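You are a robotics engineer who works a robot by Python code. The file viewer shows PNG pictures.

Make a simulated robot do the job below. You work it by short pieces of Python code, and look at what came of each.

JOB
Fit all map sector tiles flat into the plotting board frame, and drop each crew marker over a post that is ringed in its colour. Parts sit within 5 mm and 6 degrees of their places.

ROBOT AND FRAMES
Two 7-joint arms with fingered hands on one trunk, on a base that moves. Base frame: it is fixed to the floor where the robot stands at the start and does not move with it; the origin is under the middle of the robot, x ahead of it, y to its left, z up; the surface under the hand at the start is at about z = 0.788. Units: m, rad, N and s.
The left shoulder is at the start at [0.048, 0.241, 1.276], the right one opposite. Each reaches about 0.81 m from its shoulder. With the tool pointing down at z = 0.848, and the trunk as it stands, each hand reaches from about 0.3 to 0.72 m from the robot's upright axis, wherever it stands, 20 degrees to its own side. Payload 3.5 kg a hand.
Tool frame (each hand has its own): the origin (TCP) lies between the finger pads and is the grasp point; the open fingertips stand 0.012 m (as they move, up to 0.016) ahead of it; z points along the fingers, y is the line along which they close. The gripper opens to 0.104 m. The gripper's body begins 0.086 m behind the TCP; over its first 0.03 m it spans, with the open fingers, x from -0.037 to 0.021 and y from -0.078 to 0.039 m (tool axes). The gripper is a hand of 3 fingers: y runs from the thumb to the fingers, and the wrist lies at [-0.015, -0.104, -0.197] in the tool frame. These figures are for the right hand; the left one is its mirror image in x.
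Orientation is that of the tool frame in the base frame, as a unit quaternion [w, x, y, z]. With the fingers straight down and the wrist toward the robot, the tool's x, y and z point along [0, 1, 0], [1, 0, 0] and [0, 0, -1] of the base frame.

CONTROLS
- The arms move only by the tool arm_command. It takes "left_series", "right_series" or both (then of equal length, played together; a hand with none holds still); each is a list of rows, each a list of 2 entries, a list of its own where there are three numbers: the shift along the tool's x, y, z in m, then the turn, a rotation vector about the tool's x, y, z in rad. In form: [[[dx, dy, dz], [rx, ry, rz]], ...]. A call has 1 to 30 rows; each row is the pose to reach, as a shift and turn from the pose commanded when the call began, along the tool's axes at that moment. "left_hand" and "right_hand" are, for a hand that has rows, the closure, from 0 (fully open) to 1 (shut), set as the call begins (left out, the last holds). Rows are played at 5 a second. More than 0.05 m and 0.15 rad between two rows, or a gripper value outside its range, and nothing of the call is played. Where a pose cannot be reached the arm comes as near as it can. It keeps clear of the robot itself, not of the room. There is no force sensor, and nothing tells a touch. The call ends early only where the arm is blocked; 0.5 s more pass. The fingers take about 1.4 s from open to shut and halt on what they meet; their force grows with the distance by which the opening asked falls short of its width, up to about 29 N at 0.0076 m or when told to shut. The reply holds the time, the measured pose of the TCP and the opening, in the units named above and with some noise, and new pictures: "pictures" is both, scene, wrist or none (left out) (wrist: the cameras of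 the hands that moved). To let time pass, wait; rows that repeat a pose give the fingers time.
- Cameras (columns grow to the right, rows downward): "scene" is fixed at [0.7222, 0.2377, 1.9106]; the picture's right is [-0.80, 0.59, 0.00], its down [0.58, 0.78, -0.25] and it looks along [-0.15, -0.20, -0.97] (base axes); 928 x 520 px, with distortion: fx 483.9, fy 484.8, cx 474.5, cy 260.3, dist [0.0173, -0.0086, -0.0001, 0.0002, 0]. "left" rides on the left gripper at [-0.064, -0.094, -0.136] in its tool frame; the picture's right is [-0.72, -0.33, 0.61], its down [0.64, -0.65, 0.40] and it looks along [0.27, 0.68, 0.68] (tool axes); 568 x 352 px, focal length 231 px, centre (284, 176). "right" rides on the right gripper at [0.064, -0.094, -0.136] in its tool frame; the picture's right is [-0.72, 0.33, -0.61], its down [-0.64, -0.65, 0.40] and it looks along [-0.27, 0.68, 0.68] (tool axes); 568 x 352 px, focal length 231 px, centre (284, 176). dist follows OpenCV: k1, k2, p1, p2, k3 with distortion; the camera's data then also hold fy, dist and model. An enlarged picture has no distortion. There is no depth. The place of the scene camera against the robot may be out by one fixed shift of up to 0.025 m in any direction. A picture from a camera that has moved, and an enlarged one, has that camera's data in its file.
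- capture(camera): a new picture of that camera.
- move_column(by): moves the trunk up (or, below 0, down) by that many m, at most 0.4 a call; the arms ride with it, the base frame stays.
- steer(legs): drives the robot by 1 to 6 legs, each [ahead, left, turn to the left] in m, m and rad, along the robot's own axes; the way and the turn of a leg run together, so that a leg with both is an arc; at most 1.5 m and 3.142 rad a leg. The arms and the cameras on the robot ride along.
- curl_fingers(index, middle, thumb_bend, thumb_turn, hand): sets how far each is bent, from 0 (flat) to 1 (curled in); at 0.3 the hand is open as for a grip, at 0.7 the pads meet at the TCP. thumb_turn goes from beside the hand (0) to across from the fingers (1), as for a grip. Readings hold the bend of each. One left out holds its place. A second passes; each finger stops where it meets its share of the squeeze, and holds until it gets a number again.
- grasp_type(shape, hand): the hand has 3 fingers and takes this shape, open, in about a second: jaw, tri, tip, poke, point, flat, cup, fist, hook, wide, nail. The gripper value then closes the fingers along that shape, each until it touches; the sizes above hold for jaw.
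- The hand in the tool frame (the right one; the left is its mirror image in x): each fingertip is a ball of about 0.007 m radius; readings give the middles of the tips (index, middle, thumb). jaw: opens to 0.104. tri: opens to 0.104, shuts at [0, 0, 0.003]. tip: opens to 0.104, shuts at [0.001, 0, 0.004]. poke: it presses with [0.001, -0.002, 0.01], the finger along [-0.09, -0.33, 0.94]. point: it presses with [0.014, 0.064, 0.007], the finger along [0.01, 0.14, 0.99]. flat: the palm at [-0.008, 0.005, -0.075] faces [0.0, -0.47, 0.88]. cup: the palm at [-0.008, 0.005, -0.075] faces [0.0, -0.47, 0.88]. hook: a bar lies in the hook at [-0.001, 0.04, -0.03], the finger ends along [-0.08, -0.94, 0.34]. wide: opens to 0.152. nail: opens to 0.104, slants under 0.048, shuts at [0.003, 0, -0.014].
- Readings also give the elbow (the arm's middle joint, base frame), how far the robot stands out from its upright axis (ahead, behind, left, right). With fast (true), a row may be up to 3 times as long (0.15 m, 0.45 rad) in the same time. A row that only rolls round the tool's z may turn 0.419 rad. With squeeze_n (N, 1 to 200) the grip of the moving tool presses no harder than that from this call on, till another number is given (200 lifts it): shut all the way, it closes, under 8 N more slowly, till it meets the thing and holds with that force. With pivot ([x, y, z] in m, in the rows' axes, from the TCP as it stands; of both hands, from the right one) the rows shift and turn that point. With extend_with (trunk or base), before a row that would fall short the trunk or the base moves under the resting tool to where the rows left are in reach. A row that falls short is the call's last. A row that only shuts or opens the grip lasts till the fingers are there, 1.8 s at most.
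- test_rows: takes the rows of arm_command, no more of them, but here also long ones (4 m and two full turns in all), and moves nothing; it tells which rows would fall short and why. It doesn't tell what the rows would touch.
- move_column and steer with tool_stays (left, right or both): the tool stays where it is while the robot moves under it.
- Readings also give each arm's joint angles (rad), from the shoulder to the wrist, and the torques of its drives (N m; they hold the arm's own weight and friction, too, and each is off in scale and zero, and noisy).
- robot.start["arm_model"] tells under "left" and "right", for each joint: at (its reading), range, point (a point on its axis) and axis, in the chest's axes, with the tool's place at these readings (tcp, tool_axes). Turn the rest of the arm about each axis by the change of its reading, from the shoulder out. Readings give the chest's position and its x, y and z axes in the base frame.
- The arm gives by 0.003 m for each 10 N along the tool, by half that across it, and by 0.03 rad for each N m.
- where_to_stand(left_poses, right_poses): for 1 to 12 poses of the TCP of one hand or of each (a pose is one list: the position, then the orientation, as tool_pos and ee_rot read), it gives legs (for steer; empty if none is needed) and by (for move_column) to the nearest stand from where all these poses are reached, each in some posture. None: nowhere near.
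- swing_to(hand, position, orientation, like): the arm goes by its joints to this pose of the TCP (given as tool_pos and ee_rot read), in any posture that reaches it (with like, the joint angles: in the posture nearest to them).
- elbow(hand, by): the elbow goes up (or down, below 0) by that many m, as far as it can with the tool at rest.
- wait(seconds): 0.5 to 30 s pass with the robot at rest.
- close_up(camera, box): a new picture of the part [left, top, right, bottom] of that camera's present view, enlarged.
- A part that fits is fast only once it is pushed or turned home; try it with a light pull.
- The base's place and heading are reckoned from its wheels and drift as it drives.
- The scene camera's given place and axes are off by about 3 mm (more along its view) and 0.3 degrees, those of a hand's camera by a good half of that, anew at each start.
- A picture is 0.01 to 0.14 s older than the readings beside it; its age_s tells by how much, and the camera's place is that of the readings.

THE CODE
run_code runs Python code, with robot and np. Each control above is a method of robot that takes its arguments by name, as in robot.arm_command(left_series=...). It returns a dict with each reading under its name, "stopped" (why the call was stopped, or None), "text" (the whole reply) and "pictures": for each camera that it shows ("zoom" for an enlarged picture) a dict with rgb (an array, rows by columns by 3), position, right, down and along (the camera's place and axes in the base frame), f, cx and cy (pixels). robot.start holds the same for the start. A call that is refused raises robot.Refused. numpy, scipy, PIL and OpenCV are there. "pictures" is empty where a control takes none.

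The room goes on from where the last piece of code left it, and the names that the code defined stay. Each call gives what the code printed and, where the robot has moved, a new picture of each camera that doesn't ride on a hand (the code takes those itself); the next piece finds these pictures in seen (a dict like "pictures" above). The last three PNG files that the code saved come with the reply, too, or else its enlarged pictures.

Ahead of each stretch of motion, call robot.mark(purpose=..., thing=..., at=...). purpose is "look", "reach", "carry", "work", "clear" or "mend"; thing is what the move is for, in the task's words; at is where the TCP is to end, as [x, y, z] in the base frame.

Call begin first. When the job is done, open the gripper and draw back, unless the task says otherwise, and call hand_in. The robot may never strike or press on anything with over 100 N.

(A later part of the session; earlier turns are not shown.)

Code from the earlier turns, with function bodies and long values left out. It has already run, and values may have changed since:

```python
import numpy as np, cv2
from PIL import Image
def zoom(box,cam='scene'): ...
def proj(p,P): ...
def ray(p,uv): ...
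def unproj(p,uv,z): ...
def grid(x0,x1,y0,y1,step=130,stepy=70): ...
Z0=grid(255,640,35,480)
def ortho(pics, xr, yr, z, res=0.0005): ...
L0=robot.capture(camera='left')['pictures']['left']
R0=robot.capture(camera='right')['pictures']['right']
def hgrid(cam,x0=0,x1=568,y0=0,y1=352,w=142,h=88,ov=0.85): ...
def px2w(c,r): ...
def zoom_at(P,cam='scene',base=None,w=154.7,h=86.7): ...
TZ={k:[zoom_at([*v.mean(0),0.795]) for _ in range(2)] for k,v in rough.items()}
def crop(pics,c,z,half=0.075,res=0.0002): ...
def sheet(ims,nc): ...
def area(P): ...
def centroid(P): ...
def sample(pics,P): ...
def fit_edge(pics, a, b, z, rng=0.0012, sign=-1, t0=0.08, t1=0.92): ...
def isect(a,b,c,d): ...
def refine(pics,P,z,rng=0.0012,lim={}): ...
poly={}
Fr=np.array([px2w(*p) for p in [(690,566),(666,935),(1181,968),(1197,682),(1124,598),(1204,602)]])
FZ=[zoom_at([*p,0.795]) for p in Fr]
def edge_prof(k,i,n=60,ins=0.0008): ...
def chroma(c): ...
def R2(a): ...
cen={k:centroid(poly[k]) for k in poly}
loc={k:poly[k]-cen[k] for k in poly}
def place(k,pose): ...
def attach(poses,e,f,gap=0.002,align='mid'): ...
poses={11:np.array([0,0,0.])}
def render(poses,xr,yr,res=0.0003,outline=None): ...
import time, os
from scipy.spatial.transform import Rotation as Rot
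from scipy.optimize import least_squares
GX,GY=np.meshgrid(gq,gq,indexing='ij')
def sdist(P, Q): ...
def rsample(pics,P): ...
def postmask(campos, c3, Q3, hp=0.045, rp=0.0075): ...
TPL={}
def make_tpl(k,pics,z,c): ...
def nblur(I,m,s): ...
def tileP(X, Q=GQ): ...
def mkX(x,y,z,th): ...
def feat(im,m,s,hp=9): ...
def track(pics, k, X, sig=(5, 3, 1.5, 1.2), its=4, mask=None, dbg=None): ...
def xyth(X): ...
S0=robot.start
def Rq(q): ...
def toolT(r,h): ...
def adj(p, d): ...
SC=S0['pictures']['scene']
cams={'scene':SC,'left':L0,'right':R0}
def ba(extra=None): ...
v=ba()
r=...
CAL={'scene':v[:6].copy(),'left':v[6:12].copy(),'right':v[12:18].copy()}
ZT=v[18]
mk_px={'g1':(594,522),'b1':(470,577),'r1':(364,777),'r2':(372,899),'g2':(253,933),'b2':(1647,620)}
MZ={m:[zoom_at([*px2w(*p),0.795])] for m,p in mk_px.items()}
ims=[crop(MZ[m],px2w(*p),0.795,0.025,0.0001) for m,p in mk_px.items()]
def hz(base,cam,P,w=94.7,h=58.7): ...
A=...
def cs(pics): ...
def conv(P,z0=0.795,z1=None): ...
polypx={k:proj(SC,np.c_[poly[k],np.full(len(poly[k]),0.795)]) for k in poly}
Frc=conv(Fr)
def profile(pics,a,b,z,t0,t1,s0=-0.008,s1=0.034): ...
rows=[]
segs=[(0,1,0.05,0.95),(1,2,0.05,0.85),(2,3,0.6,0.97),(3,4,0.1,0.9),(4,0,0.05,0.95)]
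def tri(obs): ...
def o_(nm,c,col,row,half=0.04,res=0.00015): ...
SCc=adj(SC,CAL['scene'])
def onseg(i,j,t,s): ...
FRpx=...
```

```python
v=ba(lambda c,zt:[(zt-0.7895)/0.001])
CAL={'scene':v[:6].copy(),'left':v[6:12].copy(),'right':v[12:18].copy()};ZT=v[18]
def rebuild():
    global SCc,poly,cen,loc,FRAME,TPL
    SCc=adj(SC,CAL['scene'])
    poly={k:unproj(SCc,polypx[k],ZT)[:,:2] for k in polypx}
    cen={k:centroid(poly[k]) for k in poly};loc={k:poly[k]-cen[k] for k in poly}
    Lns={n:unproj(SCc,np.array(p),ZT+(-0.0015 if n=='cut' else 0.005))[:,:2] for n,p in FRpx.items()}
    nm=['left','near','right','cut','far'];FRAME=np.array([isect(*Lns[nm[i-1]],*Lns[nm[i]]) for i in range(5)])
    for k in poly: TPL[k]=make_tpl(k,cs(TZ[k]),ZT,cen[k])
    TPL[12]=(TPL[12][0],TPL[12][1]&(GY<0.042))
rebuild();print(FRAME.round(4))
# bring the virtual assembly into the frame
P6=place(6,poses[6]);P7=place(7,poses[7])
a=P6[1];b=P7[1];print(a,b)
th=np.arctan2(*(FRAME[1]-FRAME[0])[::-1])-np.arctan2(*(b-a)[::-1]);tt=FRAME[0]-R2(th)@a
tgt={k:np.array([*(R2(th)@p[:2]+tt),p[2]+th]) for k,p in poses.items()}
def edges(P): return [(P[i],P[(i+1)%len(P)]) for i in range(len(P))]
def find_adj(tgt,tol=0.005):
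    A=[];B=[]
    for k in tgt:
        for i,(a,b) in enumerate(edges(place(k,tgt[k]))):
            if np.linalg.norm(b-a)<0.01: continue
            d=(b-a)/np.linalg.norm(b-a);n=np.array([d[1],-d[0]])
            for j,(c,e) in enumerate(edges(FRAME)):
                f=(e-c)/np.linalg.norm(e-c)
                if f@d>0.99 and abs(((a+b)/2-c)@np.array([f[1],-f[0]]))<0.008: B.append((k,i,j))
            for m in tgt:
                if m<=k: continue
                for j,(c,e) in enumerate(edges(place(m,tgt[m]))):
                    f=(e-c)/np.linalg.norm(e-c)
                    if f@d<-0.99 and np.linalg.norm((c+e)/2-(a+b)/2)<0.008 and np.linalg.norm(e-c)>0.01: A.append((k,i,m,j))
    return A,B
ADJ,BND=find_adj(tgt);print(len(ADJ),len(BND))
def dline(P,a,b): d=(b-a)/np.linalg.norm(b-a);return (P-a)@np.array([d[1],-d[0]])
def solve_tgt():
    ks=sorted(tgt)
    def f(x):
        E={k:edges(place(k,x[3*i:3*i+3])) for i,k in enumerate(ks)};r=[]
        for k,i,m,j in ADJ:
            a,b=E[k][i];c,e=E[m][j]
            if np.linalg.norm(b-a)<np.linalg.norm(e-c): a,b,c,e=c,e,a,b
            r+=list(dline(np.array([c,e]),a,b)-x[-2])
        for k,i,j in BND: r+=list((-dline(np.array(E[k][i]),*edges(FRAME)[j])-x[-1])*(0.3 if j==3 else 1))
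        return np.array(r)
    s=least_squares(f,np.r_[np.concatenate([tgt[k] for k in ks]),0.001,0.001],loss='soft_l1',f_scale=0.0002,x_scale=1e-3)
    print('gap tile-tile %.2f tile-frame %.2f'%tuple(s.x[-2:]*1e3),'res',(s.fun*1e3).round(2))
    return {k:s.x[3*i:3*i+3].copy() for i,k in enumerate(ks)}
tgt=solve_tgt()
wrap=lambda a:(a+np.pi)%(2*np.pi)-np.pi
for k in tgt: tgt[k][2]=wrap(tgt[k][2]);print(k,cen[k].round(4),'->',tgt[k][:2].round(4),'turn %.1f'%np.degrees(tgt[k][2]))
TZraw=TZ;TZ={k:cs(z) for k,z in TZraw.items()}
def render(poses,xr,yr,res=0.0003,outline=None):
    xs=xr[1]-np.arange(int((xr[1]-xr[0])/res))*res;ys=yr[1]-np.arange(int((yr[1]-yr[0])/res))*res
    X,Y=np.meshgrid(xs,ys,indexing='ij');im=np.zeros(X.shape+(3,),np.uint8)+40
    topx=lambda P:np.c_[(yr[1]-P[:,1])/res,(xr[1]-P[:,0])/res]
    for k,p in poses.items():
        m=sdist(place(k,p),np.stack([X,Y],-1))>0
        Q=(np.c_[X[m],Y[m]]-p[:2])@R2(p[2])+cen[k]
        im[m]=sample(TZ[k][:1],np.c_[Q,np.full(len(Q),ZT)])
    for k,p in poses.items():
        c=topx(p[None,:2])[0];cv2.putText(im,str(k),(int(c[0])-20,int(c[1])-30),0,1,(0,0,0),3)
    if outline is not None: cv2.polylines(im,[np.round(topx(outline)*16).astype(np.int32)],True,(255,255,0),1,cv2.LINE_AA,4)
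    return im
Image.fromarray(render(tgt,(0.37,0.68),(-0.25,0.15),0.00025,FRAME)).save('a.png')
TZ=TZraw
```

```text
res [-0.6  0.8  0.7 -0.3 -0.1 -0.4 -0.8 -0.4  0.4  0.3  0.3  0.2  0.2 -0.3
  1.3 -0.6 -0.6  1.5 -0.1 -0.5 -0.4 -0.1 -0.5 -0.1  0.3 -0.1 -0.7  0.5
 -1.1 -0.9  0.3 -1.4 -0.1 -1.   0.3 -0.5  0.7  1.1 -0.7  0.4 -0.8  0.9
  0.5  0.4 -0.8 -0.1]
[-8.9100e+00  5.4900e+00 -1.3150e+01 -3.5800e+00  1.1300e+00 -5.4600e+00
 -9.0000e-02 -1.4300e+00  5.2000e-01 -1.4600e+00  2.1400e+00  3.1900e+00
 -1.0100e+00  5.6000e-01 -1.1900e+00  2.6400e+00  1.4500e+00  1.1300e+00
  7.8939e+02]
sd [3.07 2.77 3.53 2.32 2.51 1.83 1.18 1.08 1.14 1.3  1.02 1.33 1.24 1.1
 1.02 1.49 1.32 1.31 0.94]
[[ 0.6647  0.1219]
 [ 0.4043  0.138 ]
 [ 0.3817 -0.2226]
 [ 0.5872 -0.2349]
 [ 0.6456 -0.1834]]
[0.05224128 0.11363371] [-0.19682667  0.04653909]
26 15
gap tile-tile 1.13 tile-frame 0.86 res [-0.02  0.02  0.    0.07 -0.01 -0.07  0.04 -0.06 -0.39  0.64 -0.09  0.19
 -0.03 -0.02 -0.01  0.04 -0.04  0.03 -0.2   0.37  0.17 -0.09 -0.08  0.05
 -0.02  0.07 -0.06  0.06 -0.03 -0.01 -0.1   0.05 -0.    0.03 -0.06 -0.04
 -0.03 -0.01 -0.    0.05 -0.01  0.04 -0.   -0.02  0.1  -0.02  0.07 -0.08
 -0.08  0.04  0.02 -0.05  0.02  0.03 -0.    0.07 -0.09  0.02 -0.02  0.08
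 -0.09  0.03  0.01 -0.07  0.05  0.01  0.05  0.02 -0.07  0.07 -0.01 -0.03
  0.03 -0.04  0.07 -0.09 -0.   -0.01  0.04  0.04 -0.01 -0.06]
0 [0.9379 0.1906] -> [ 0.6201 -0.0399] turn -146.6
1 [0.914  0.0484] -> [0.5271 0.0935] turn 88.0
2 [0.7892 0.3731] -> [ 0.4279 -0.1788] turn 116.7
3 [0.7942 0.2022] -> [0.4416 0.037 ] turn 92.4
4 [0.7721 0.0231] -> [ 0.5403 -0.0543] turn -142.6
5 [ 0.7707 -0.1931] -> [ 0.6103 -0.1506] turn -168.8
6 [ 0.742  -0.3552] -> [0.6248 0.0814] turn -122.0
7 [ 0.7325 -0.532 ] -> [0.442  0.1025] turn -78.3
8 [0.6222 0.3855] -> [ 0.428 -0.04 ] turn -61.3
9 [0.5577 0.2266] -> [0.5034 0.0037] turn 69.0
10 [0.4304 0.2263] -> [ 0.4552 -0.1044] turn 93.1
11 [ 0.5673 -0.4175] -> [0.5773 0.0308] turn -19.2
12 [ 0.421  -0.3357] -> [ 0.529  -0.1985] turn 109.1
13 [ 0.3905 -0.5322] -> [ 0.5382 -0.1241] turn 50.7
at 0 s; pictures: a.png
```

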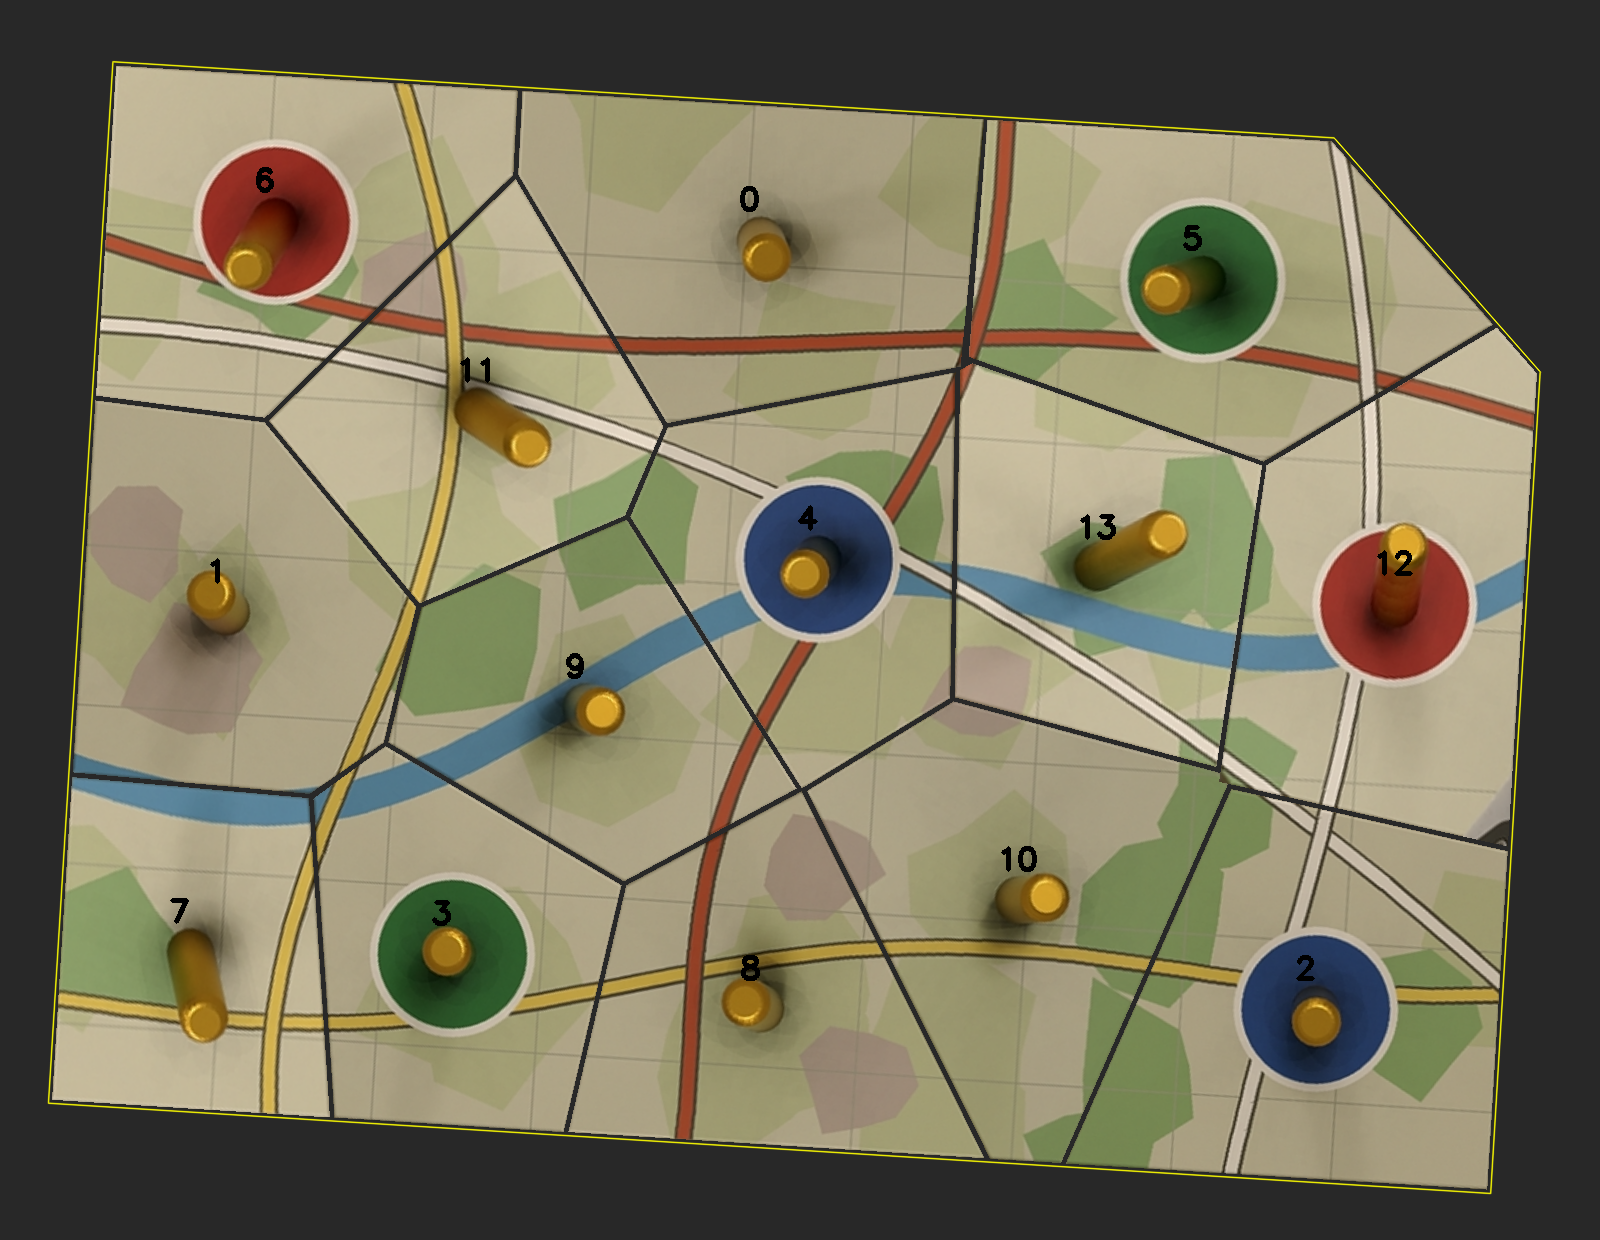

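```python
def Rz(a): c,s=np.cos(a),np.sin(a);return np.array([[c,-s,0],[s,c,0],[0,0,1.]])
RD=np.array([[0,1,0],[1,0,0],[0,0,-1.]])
def Rdown(yaw): return Rz(yaw)@RD
def quat(R): q=Rot.from_matrix(R).as_quat();return [float(q[3]),float(q[0]),float(q[1]),float(q[2])]
def pose7(p,yaw): return [float(a) for a in p]+quat(Rdown(yaw))
ZG=ZT+0.018
for k,h,yaws in ((0,'left',(0,73,100)),(1,'left',(-44,)),(1,'right',(0,)),(5,'right',(85,)),(4,'right',(70,)),(2,'left',(-58,)),(7,'right',(39,)),(6,'right',(60,))):
    for y in yaws:
        r=robot.where_to_stand(**{h+'_poses':[pose7([*cen[k],ZG],np.radians(y))]})
        print(k,h,y,r['text'])
z=zoom([500,0,928,330]);Image.fromarray(z['rgb']).save('a.png')
z=zoom([510,120,710,290]);Image.fromarray(z['rgb']).save('b.png')
```

```text
0 left 0 legs: [[0.225, 0.0, 0.0], [0.0, 0.0, -0.524]]
by: -0.1
0 left 73 legs: [[0.225, 0.0, 0.0], [0.0, 0.0, -1.047]]
by: -0.1
0 left 100 legs: [[0.225, 0.0, 0.0], [0.0, 0.0, -1.047]]
by: -0.1
1 left -44 legs: [[0.225, 0.0, 0.0], [0.0, 0.0, -0.524]]
by: -0.1
1 right 0 legs: [[0.15, 0.075, 0.0], [0.0, 0.0, 0.524]]
by: -0.2
5 right 85 legs: [[0.15, -0.075, 0.0], [0.0, 0.0, 0.262]]
by: -0.2
4 right 70 legs: [[0.15, 0.0, 0.0], [0.0, 0.0, 0.262]]
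by: -0.2
2 left -58 legs: [[0.225, 0.075, 0.0], [0.0, 0.0, -0.262]]
by: -0.1
7 right 39 legs: [[0.15, -0.15, 0.0]]
by: -0.2
6 right 60 legs: [[0.225, -0.075, 0.0]]
by: -0.1
at 0 s; pictures: scene, a.png, b.png
```

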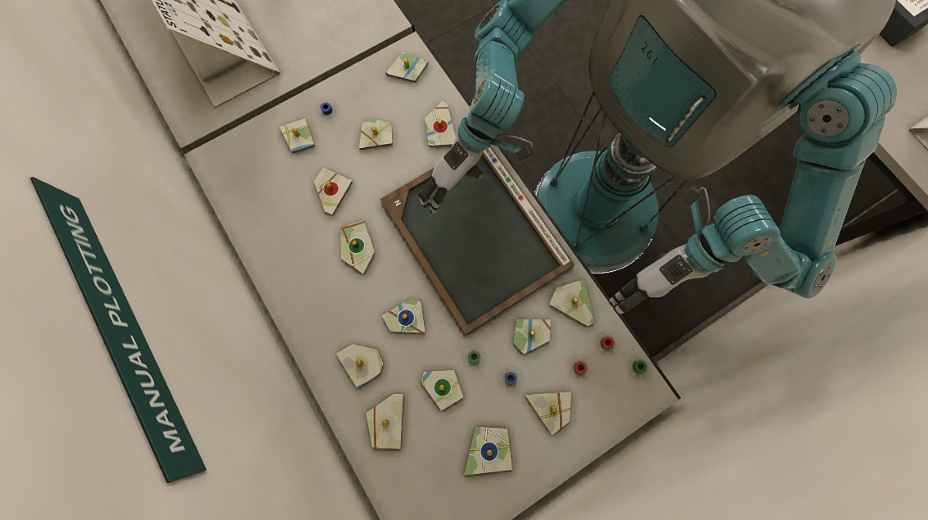

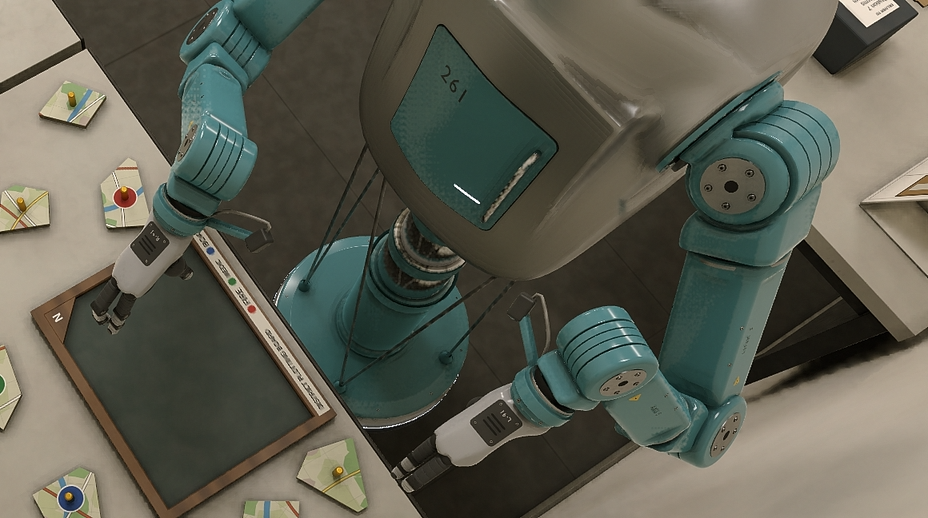

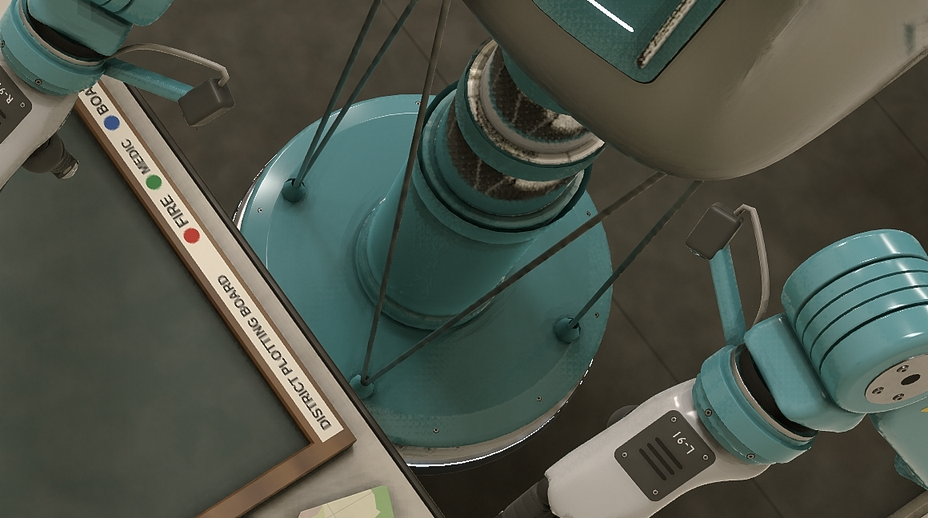

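```python
AM=S0['arm_model']
ARM={h:dict(at=np.array(AM[h]['at']),rng=np.array(AM[h]['range']),pt=np.array(AM[h]['point']),ax=np.array([np.array(a)/np.linalg.norm(a) for a in AM[h]['axis']]),tcp=np.array(AM[h]['tcp']),R=np.array(AM[h]['tool_axes']).T) for h in ('left','right')}
for h in ARM: U,_,Vt=np.linalg.svd(ARM[h]['R']);ARM[h]['R']=U@Vt
def skew(a): return np.array([[0,-a[2],a[1]],[a[2],0,-a[0]],[-a[1],a[0],0]])
def fkb(h,Q):
    # batch FK in chest axes
    A=ARM[h];N=len(Q);R=np.tile(np.eye(3),(N,1,1));t=np.zeros((N,3));pts=[];axs=[]
    for i in range(7):
        pts.append(R@A['pt'][i]+t);axs.append(R@A['ax'][i])
        K=skew(A['ax'][i]);d=Q[:,i]-A['at'][i]
        Ri=np.eye(3)+np.sin(d)[:,None,None]*K+(1-np.cos(d))[:,None,None]*(K@K)
        t=t+np.einsum('nij,nj->ni',R,A['pt'][i]-Ri@A['pt'][i]);R=R@Ri
    return R@A['tcp']+t,R@A['R'],np.stack(pts,1),np.stack(axs,1)
def rotvec_b(R):
    w=np.stack([R[:,2,1]-R[:,1,2],R[:,0,2]-R[:,2,0],R[:,1,0]-R[:,0,1]],-1)/2;s=np.linalg.norm(w,axis=1);c=(np.trace(R,axis1=1,axis2=2)-1)/2
    return w*(np.arctan2(s,c)/np.maximum(s,1e-9))[:,None]
def ikb(h,P,Rt,Q,its=40,marg=0.05):
    lo,hi=ARM[h]['rng'][:,0]+marg,ARM[h]['rng'][:,1]-marg;Q=np.clip(Q,lo,hi)
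    for it in range(its):
        p,R,pts,axs=fkb(h,Q);e=np.c_[P-p,0.3*rotvec_b(Rt@R.transpose(0,2,1))]
        J=np.concatenate([np.cross(axs,p[:,None]-pts),0.3*axs],-1).transpose(0,2,1)
        lam=(1e-4+0.02*(e**2).sum(1))[:,None,None]*np.eye(6)
        dq=np.einsum('nji,nj->ni',J,np.linalg.solve(J@J.transpose(0,2,1)+lam,e[...,None])[...,0])
        blk=((Q<=lo+1e-6)&(dq<0))|((Q>=hi-1e-6)&(dq>0));J=J*(~blk)[:,None,:]
        dq=np.einsum('nji,nj->ni',J,np.linalg.solve(J@J.transpose(0,2,1)+lam,e[...,None])[...,0])
        dq*=np.minimum(1,0.5/np.maximum(np.abs(dq).max(1),1e-9))[:,None];Q=np.clip(Q+dq,lo,hi)
    p,R,pts,axs=fkb(h,Q);e=np.c_[P-p,0.3*rotvec_b(Rt@R.transpose(0,2,1))]
    return Q,np.linalg.norm(e,axis=1),pts
def chestT(r):
    T=np.eye(4);A=np.array(r['chest axes']).T;U,_,Vt=np.linalg.svd(A);T[:3,:3]=U@Vt;T[:3,3]=r['chest position'];return T
C0=chestT(S0)
for h in ARM:
    p,R,pts,_=fkb(h,np.array([S0[h+'_joint angles']]));print(C0[:3,:3]@p[0]+C0[:3,3],S0[h+'_tool_pos'],C0[:3,:3]@pts[0,3]+C0[:3,3],S0[h+'_elbow'])
    p,R,pts,ax=fkb(h,np.zeros((1,7)));print(pts[0].round(3),ax[0].round(2),p.round(3))
def boxd(P,lo=np.array([-0.16,-0.17,-0.40]),hi=np.array([0.14,0.17,0.15])):
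    return np.linalg.norm(np.maximum(np.maximum(lo-P,P-hi),0),axis=-1)
def okpost(h,pts,C):
    el,wr,w7=pts[:,3],pts[:,5],pts[:,6]
    d=np.minimum.reduce([boxd(el*a+wr*(1-a)) for a in (0,0.25,0.5,0.75,1)]+[boxd(el*0.7+pts[:,1]*0.3)])
    return (d>0.045)&((el@C[2,:3]+C[2,3])>0.90)
rng_=np.random.default_rng(0)
SEEDS=np.array([[0.8,0.5,-0.5,1.3,0.3,-1,0.7],[0.8,1.2,-1.2,1.2,1.2,-0.5,0.0],[0.5,0.6,0,1.5,-1,-1,1.5],[1.2,1.5,-1.5,1.0,-1.2,0.8,2.0],[0.5,0.8,-0.5,1.5,1.5,-1,-1.],[0.6,0.9,-0.9,1.4,0,0.1,0.7]])
YAWS=np.radians(np.arange(-180,180,10))
def yawok(h,P,C,marg=0.08):
    P=np.atleast_2d(P);n=len(P);Pc=(P-C[:3,3])@C[:3,:3];Rc=np.array([C[:3,:3].T@Rdown(y) for y in YAWS])
    ns=len(SEEDS);PP=np.repeat(Pc,len(YAWS)*ns,0);RR=np.tile(np.repeat(Rc,ns,0),(n,1,1));Q=np.tile(SEEDS,(n*len(YAWS),1))
    Q,e,pts=ikb(h,PP,RR,Q,30,marg);ok=(e<0.001)&okpost(h,pts,C)&(Q[:,3]>0.3)
    return ok.reshape(n,len(YAWS),ns).any(-1)
def mkC(bx,by,hd,dz,pitch=0.0776,cx=0.029):
    T=np.eye(4);T[:3,:3]=Rz(hd)@Rot.from_rotvec([0,pitch,0]).as_matrix();T[:3,3]=np.array([bx,by,1.2766+dz])+Rz(hd)@[cx,0,0];return T
def show(C):
    for h in ('left','right'):
        a=yawok(h,[[*cen[k],ZG] for k in cen],C);b=yawok(h,[[*tgt[k][:2],ZG+0.015] for k in cen],C)
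        print(h)
        for k in cen:
            sh=int(round(np.degrees(tgt[k][2])/10));j=a[k]&np.roll(b[k],-sh)
            f=lambda m:''.join('#' if x else ('|' if i%9==0 else '.') for i,x in enumerate(m))
            print('%2d'%k,f(a[k]),' ',f(b[k]),' %4d'%np.degrees(tgt[k][2]),f(j))
t=time.time();show(C0);print(time.time()-t);show(mkC(0.15,0,0,-0.15))
```

```text
[0.38149037 0.27735797 1.04470081] [0.3822, 0.2795, 1.0462] [0.12524379 0.42283503 1.04669547] [0.1265, 0.4249, 1.0471]
[[ 0.02   0.174  0.   ]
 [ 0.02   0.24   0.   ]
 [ 0.02   0.24  -0.091]
 [ 0.049  0.241 -0.302]
 [ 0.02   0.24  -0.391]
 [ 0.02   0.24  -0.58 ]
 [ 0.02   0.241 -0.635]] [[ 0. -1.  0.]
 [ 1.  0. -0.]
 [ 0.  0.  1.]
 [ 0. -1.  0.]
 [-0.  0.  1.]
 [-0. -1.  0.]
 [-0.  0.  1.]] [[-0.015  0.225 -0.8  ]]
[ 0.54356242 -0.08411977  1.02083402] [0.5433, -0.0832, 1.0209] [ 0.27679643 -0.28157312  1.08093197] [0.2763, -0.2809, 1.0787]
[[ 0.02  -0.174  0.   ]
 [ 0.02  -0.24   0.   ]
 [ 0.02  -0.241 -0.091]
 [ 0.049 -0.241 -0.302]
 [ 0.02  -0.241 -0.391]
 [ 0.02  -0.241 -0.58 ]
 [ 0.02  -0.241 -0.635]] [[ 0. -1.  0.]
 [-1.  0.  0.]
 [-0. -0. -1.]
 [ 0. -1.  0.]
 [-0. -0. -1.]
 [ 0. -1.  0.]
 [-0. -0. -1.]] [[-0.015 -0.226 -0.8  ]]
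left
 0 |........|........|........|........   |........|........|........|........  -146 |........|........|........|........
 1 |........|........|........|........   |.......###################|........    88 |........|........|........|........
 2 |........|........|........|........   |........#####....|........|........   116 |........|........|........|........
 3 |........|........|........|........   |..###########################......    92 |........|........|........|........
 4 |........|........|........|........   |........|.##########......|........  -142 |........|........|........|........
 5 |........|........|........|........   |........|........|........|........  -168 |........|........|........|........
 6 |........|........|........|........   |........|....########.....|........  -122 |........|........|........|........
 7 |........|........|........|........   ##############################...###   -78 |........|........|........|........
 8 |........|.......########..|........   |...#####################..|........   -61 |........|.......########..|........
 9 |........|##################........   |.......#################..|........    68 |........|########|........|........
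10 ##############################...###   |......##############......|........    93 ############......|........|......##
11 |........|........|........|........   |........|.############....|........   -19 |........|........|........|........
12 |........|........|........|........   |........|........|........|........   109 |........|........|........|........
13 |........|........|........|........   |........|..#####.|........|........    50 |........|........|........|........
right
 0 |........|........|........|........   |........|......#######....|........  -146 |........|........|........|........
 1 |........|........|........|........   |........|.......#########.|........    88 |........|........|........|........
 2 |........|........|........|........   ####....############################   116 |........|........|........|........
 3 |........|........|........|........   |........|..####################....    92 |........|........|........|........
 4 |........|........|........|........   |........|..################........  -142 |........|........|........|........
 5 |........|........|........|........   |........|...###########...|........  -168 |........|........|........|........
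 6 |........|........|........|........   |........|........|........|........  -122 |........|........|........|........
 7 |........|........|........|........   |........|......##############......   -78 |........|........|........|........
 8 |........|........|........|........   |.....#############################.   -61 |........|........|........|........
 9 |........|........|........|........   |........|..#################.......    68 |........|........|........|........
10 |........|........|........|........   |....#############################..    93 |........|........|........|........
11 |........#############.....|........   |........|......#########..|........   -19 |........|........####.....|........
12 ####.###############################   |.......#####################.......   109 ####.#############|........|.....###
13 |#########################.|........   |........|##################........    50 |....##################....|........
2.2109720706939697
left
 0 |........|........|........|........   |..#######################.|........  -146 |........|........|........|........
 1 |........|........|........|........   #########################..|..######    88 |........|........|........|........
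 2 |........|....#############|........   |..###########....|........|........   116 |........|........|........|........
 3 |........|..##############.|........   ############......|........|..######    92 |........|........|..#####.|........
 4 |........|.############....|........   ##########################.|......##  -142 |........|..###########....|........
 5 |........|........|........|........   |.....##############.......|........  -168 |........|........|........|........
 6 |........|........|........|........   ##############################...###  -122 |........|........|........|........
 7 |........|........|........|........   ###########.......|........|..######   -78 |........|........|........|........
 8 ####################################   ###############...|........|..######   -61 #####################......|........
 9 ###########################|...#####   ########################...|..######    68 #################.|....####|...#####
10 ############......|........|..######   #################.|........|.......#    93 ########.|........|........|..######
11 |........|........|........|........   ###########################|...#####   -19 |........|........|........|........
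12 |........|........|........|........   |.....###########.|........|........   109 |........|........|........|........
13 |........|........|........|........   |..##################......|........    50 |........|........|........|........
right
 0 |........|........|........|........   ####...#############################  -146 |........|........|........|........
 1 |........|........|........|........   |........|....######################    88 |........|........|........|........
 2 |........|........|........|........   #######..|........|........#########   116 |........|........|........|........
 3 |........|........|........|........   #######..|........|..###############    92 |........|........|........|........
 4 |........|.....##########..|........   #######..|..########################  -142 |........|.....######......|........
 5 |........|################.|........   #####....###########################  -168 |........|############.....|........
 6 |......###################.|........   |........|....##################....  -122 |......#.|........|........|........
 7 |.......#############......|........   ###......|........|..###############   -78 |.......###.......|........|........
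 8 |........|........|........|........   #######..|........|.......##########   -61 |........|........|........|........
 9 |........|........|..########.......   #######..|..########################    68 |........|........|..########.......
10 |........|........|......#######....   #######..|....##..|......###########    93 |........|........|......#######....
11 ####################################   ##.......###########################   -19 ####.....|.#########################
12 #######..|........|...##############   #######..|.######.|.################   109 ######...|........|...##########....
13 ####################################   #######..|.#########################    50 ##....##############################
at 0 s; pictures: none, as the robot has not moved
```

```python
def mkT(p,R): T=np.eye(4);T[:3,:3]=R;T[:3,3]=p;return T
def rowof(T0,T):
    D=np.linalg.inv(T0)@T;return [D[:3,3].round(5).tolist(),Rot.from_matrix(D[:3,:3]).as_rotvec().round(5).tolist()]
CMD={h:mkT(S0[h+'_tool_pos'],Rdown(0)) for h in ('left','right')}
for x in (0.66,0.70,0.74,0.78,0.82,0.86,0.9):
    r=robot.test_rows(left_series=[rowof(CMD['left'],mkT([x,0.24,ZG],Rdown(0)))])
    print(x,r['text'])
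print(r.keys())
```

```text
0.66 every row is in reach
left fingertips at the last pose, as now bent (base frame): [[0.718, 0.233, 0.804], [0.719, 0.25, 0.803], [0.601, 0.239, 0.805]]
0.7 left hand would fall short: row 1 (row 1: the arm is stretched; short by 0.029 m and 0.0 rad; the last pose is in reach with the trunk moved by -0.15 m; with extend_with the robot looks for a place from which the rows are in reach)
left fingertips at the last pose, as now bent (base frame): [[0.758, 0.233, 0.804], [0.759, 0.25, 0.803], [0.641, 0.239, 0.805]]
0.74 left hand would fall short: row 1 (row 1: the arm is stretched; short by 0.066 m and 0.0 rad; the last pose is in reach with the trunk moved by -0.2 m; with extend_with the robot looks for a place from which the rows are in reach)
left fingertips at the last pose, as now bent (base frame): [[0.798, 0.233, 0.804], [0.799, 0.25, 0.803], [0.681, 0.239, 0.805]]
0.78 left hand would fall short: row 1 (row 1: the arm is stretched; short by 0.103 m and 0.0 rad; the last pose is in reach with the trunk moved by -0.3 m; with extend_with the robot looks for a place from which the rows are in reach)
left fingertips at the last pose, as now bent (base frame): [[0.838, 0.233, 0.804], [0.839, 0.25, 0.803], [0.721, 0.239, 0.805]]
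0.82 left hand would fall short: row 1 (row 1: the arm is stretched; short by 0.141 m and 0.0 rad; the last pose is in reach with the trunk moved by -0.25 m; with extend_with the robot looks for a place from which the rows are in reach)
left fingertips at the last pose, as now bent (base frame): [[0.878, 0.233, 0.804], [0.879, 0.25, 0.803], [0.761, 0.239, 0.805]]
0.86 left hand would fall short: row 1 (row 1: the arm is stretched; short by 0.177 m and 0.0 rad; the last pose is in reach with the trunk moved by -0.35 m; with extend_with the robot looks for a place from which the rows are in reach)
left fingertips at the last pose, as now bent (base frame): [[0.918, 0.233, 0.804], [0.919, 0.25, 0.803], [0.801, 0.239, 0.805]]
0.9 left hand would fall short: row 1 (row 1: the arm is stretched; short by 0.215 m and 0.0 rad; no clear posture reaches the last pose from here; it does with the base 0.2 m ahead and 0.0 to the left and the trunk moved by -0.15; with extend_with the robot looks for a place from which the rows are in reach)
left fingertips at the last pose, as now bent (base frame): [[0.958, 0.233, 0.804], [0.959, 0.25, 0.803], [0.841, 0.239, 0.805]]
dict_keys(['stopped', 'text', 'left hand would fall short', 'left fingertips at the last pose, as now bent (base frame)', 'pictures'])
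at 0 s; pictures: scene
```

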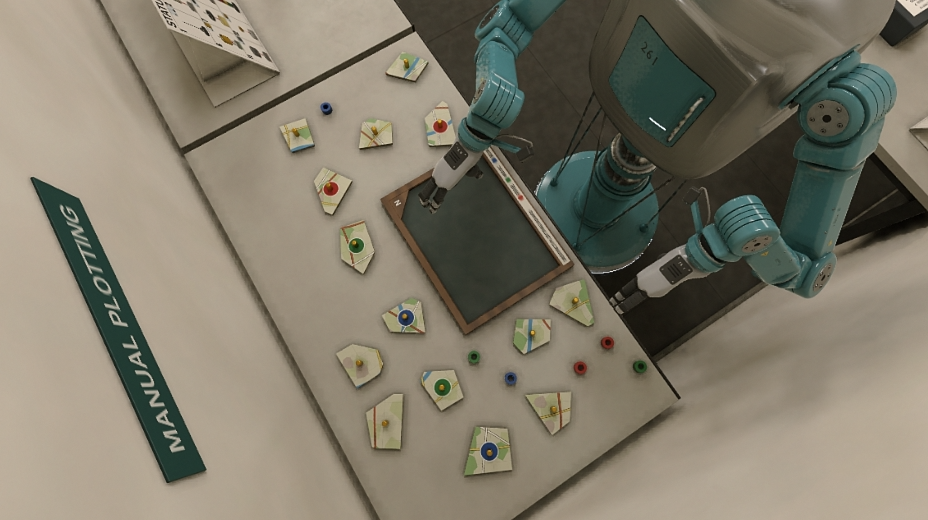

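```python
za=adj(zoom([500,0,928,330]),CAL['scene']);zb=adj(zoom([510,120,710,290]),CAL['scene'])
def sympair(p,uR,uL):
    m=dict(p);M=np.diag([1,-1,1.])
    for n in ('right','down','along'): m[n]=M@p[n]
    m['position']=M@p['position']+[0,-0.003,0]
    return tri([(p,np.array(uL,float)),(m,np.array(uR,float))])
print('panel bottom',sympair(za,(390,150),(492,232)),'top',sympair(za,(440,21),(560,152)))
print('anchors',sympair(zb,(292,190),(362,385)),sympair(zb,(292,190),(568,328)))
for uv in [(362,385),(292,190),(568,328)]: print([unproj(zb,np.array(uv,float),z).round(3) for z in (0.1,0.15,0.2)])
zc=adj(zoom([560,0,900,200]),CAL['scene']);im=zc['rgb'].copy()
def drawbox(im,p,lo,hi,T,col):
    c=np.array([[x,y,z] for x in (lo[0],hi[0]) for y in (lo[1],hi[1]) for z in (lo[2],hi[2])])@T[:3,:3].T+T[:3,3];u=proj(p,c)
    for i in range(8):
        for j in range(i):
            if bin(i^j).count('1')==1: cv2.line(im,tuple(int(a) for a in u[i]),tuple(int(a) for a in u[j]),col,1,cv2.LINE_AA)
drawbox(im,zc,[-0.13,-0.17,-0.30],[0.12,0.17,0.1],C0,(255,255,0))
Image.fromarray(im).resize((1392,777)).save('a.png')
# table front edge
print(conv(np.array([px2w(150,968),px2w(1700,1071)]),z1=ZT-0.008),conv(np.array([px2w(700,1010),px2w(1300,1046)]),z1=ZT-0.008))
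```

```text
panel bottom (array([0.09653726, 0.09213451, 0.94802321]), [0.01325, 0.01325]) top (array([0.11536314, 0.10028623, 1.18853917]), [0.00223, 0.00223])
anchors (array([0.22422761, 0.09514089, 0.55872975]), [0.03369, 0.03369]) (array([0.06632379, 0.15108504, 0.4242967 ]), [0.06589, 0.06589])
[array([0.1  , 0.054, 0.1  ]), array([0.117, 0.06 , 0.15 ]), array([0.135, 0.065, 0.2  ])]
[array([ 0.005, -0.209,  0.1  ]), array([ 0.025, -0.197,  0.15 ]), array([ 0.045, -0.185,  0.2  ])]
[array([-0.164,  0.152,  0.1  ]), array([-0.14 ,  0.155,  0.15 ]), array([-0.115,  0.157,  0.2  ])]
[[ 0.37536759  0.5058232 ]
 [ 0.30891223 -0.60128941]] [[ 0.34782294  0.11188703]
 [ 0.32487959 -0.31648219]]
at 0 s; pictures: a.png
```

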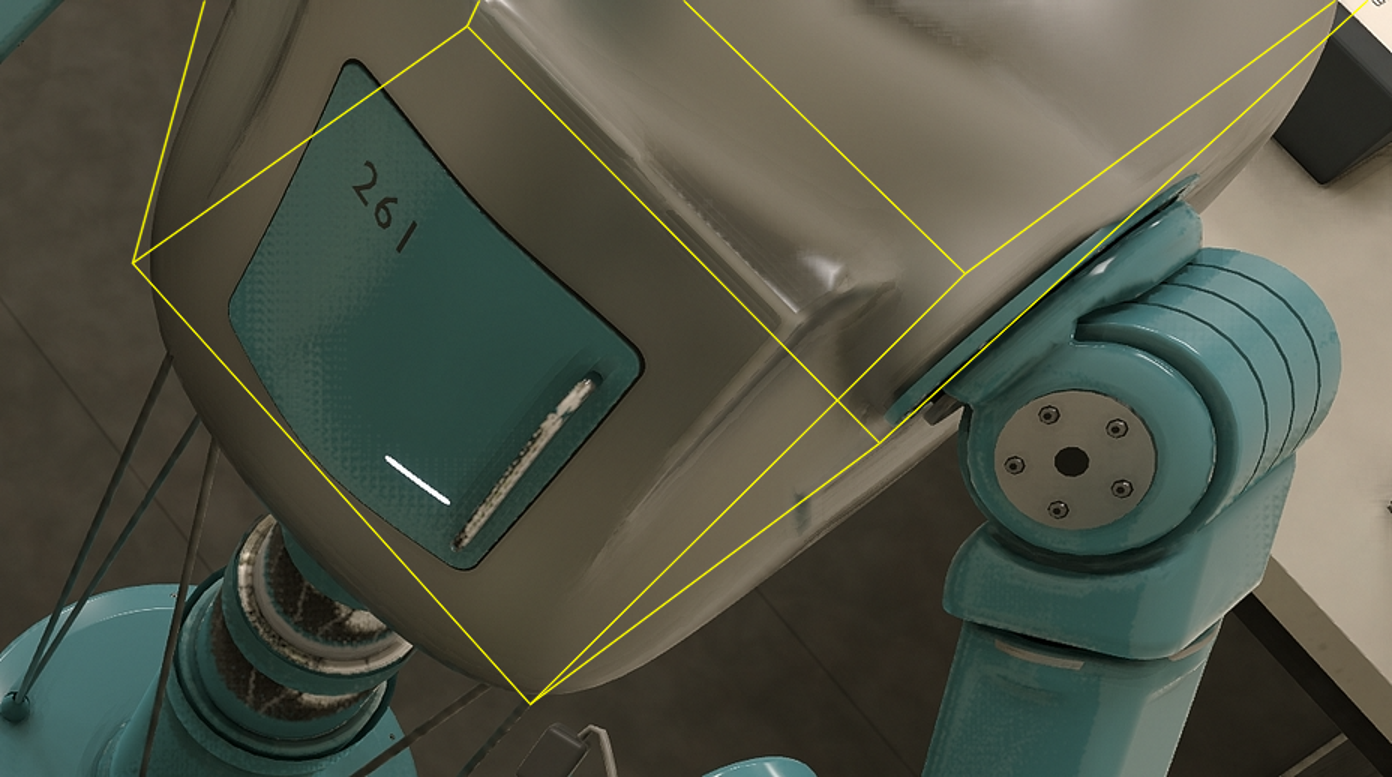

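```python
robot.mark(purpose='reach',thing='map sector tiles',at=[0.543,-0.083,0.871])
r=robot.move_column(by=-0.15);print(r['text']);LAST=r
```

```text
time_s: 2.5
left_tool_pos: [0.3947, 0.2792, 0.8579]
left_ee_rot: [-0.037, 0.705, 0.707, -0.04]
left_finger_gap: 0.1038
left_shape: jaw
left_bend: [0.3, 0.3, 0.3, 0.97]
left_fingertips: [[-0.006, 0.0578, 0.0027], [0.0107, 0.0583, 0.0043], [0.0003, -0.0589, 0.0022]]
left_joint angles: [0.29, 0.707, -0.042, 2.512, 0.635, -1.861, 0.606]
left_joint torques: [4.62, 4.71, 3.4, 2.43, -0.31, 0.61, -0.02]
left_elbow: [0.1391, 0.4338, 0.8943]
right_tool_pos: [0.5434, -0.0836, 0.871]
right_ee_rot: [0.0, 0.707, 0.707, 0.001]
right_finger_gap: 0.1036
right_shape: jaw
right_bend: [0.3, 0.3, 0.3, 0.97]
right_fingertips: [[0.0055, 0.0581, 0.0031], [-0.0105, 0.059, 0.0044], [-0.0001, -0.0592, 0.0017]]
right_joint angles: [0.799, 0.056, -0.543, 1.923, 0.024, -1.854, 0.552]
right_joint torques: [10.02, -2.28, 1.55, 4.67, -0.24, 0.75, -0.09]
right_elbow: [0.2825, -0.2444, 0.8892]
trunk travel left (down, up): [-0.221, 0.533]
robot x, y, heading: [-0.0016, -0.0015, 0.003]
stands out: [0.62, 0.24, 0.51, 0.308]
chest position: [0.0713, -0.0005, 1.1267]
chest axes: [[0.9799, 0.0, -0.1995], [0.0, 1.0, 0.0], [0.1995, 0.0, 0.9799]]
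the left hand was carried 0.013 m aside
at 2 s; pictures: scene
```

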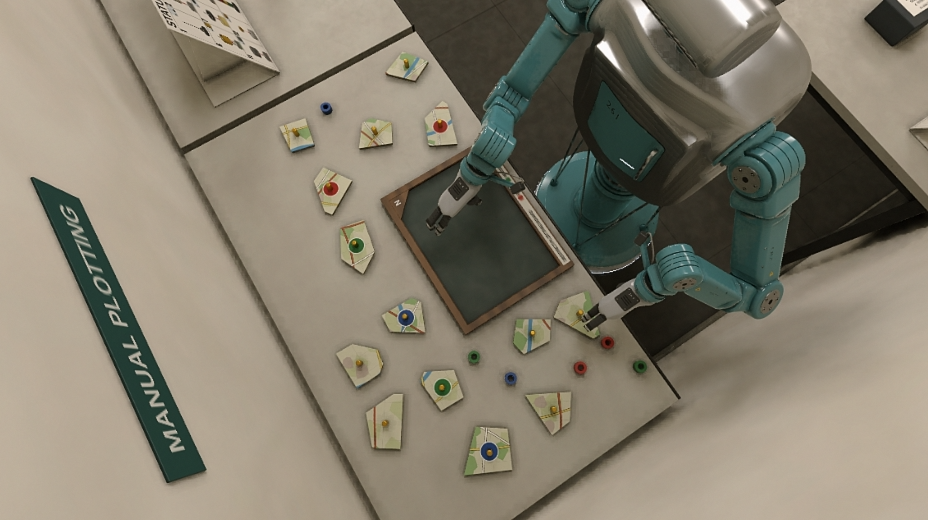

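```python
Z1=grid(255,640,35,480)
Image.fromarray(ortho(cs(Z1),(0.3,0.75),(0.05,0.55),ZT,0.0005)).save('a.png')
Image.fromarray(ortho(cs(Z0),(0.3,0.75),(0.05,0.55),ZT,0.0005)).save('b.png')
L1=robot.capture(camera='left')['pictures']['left'];R1=robot.capture(camera='right')['pictures']['right']
Image.fromarray(np.vstack([L1['rgb'],R1['rgb']])).resize((1136,1408),Image.LANCZOS).save('l.png')
```

```text
at 2 s; pictures: a.png, b.png, l.png
```

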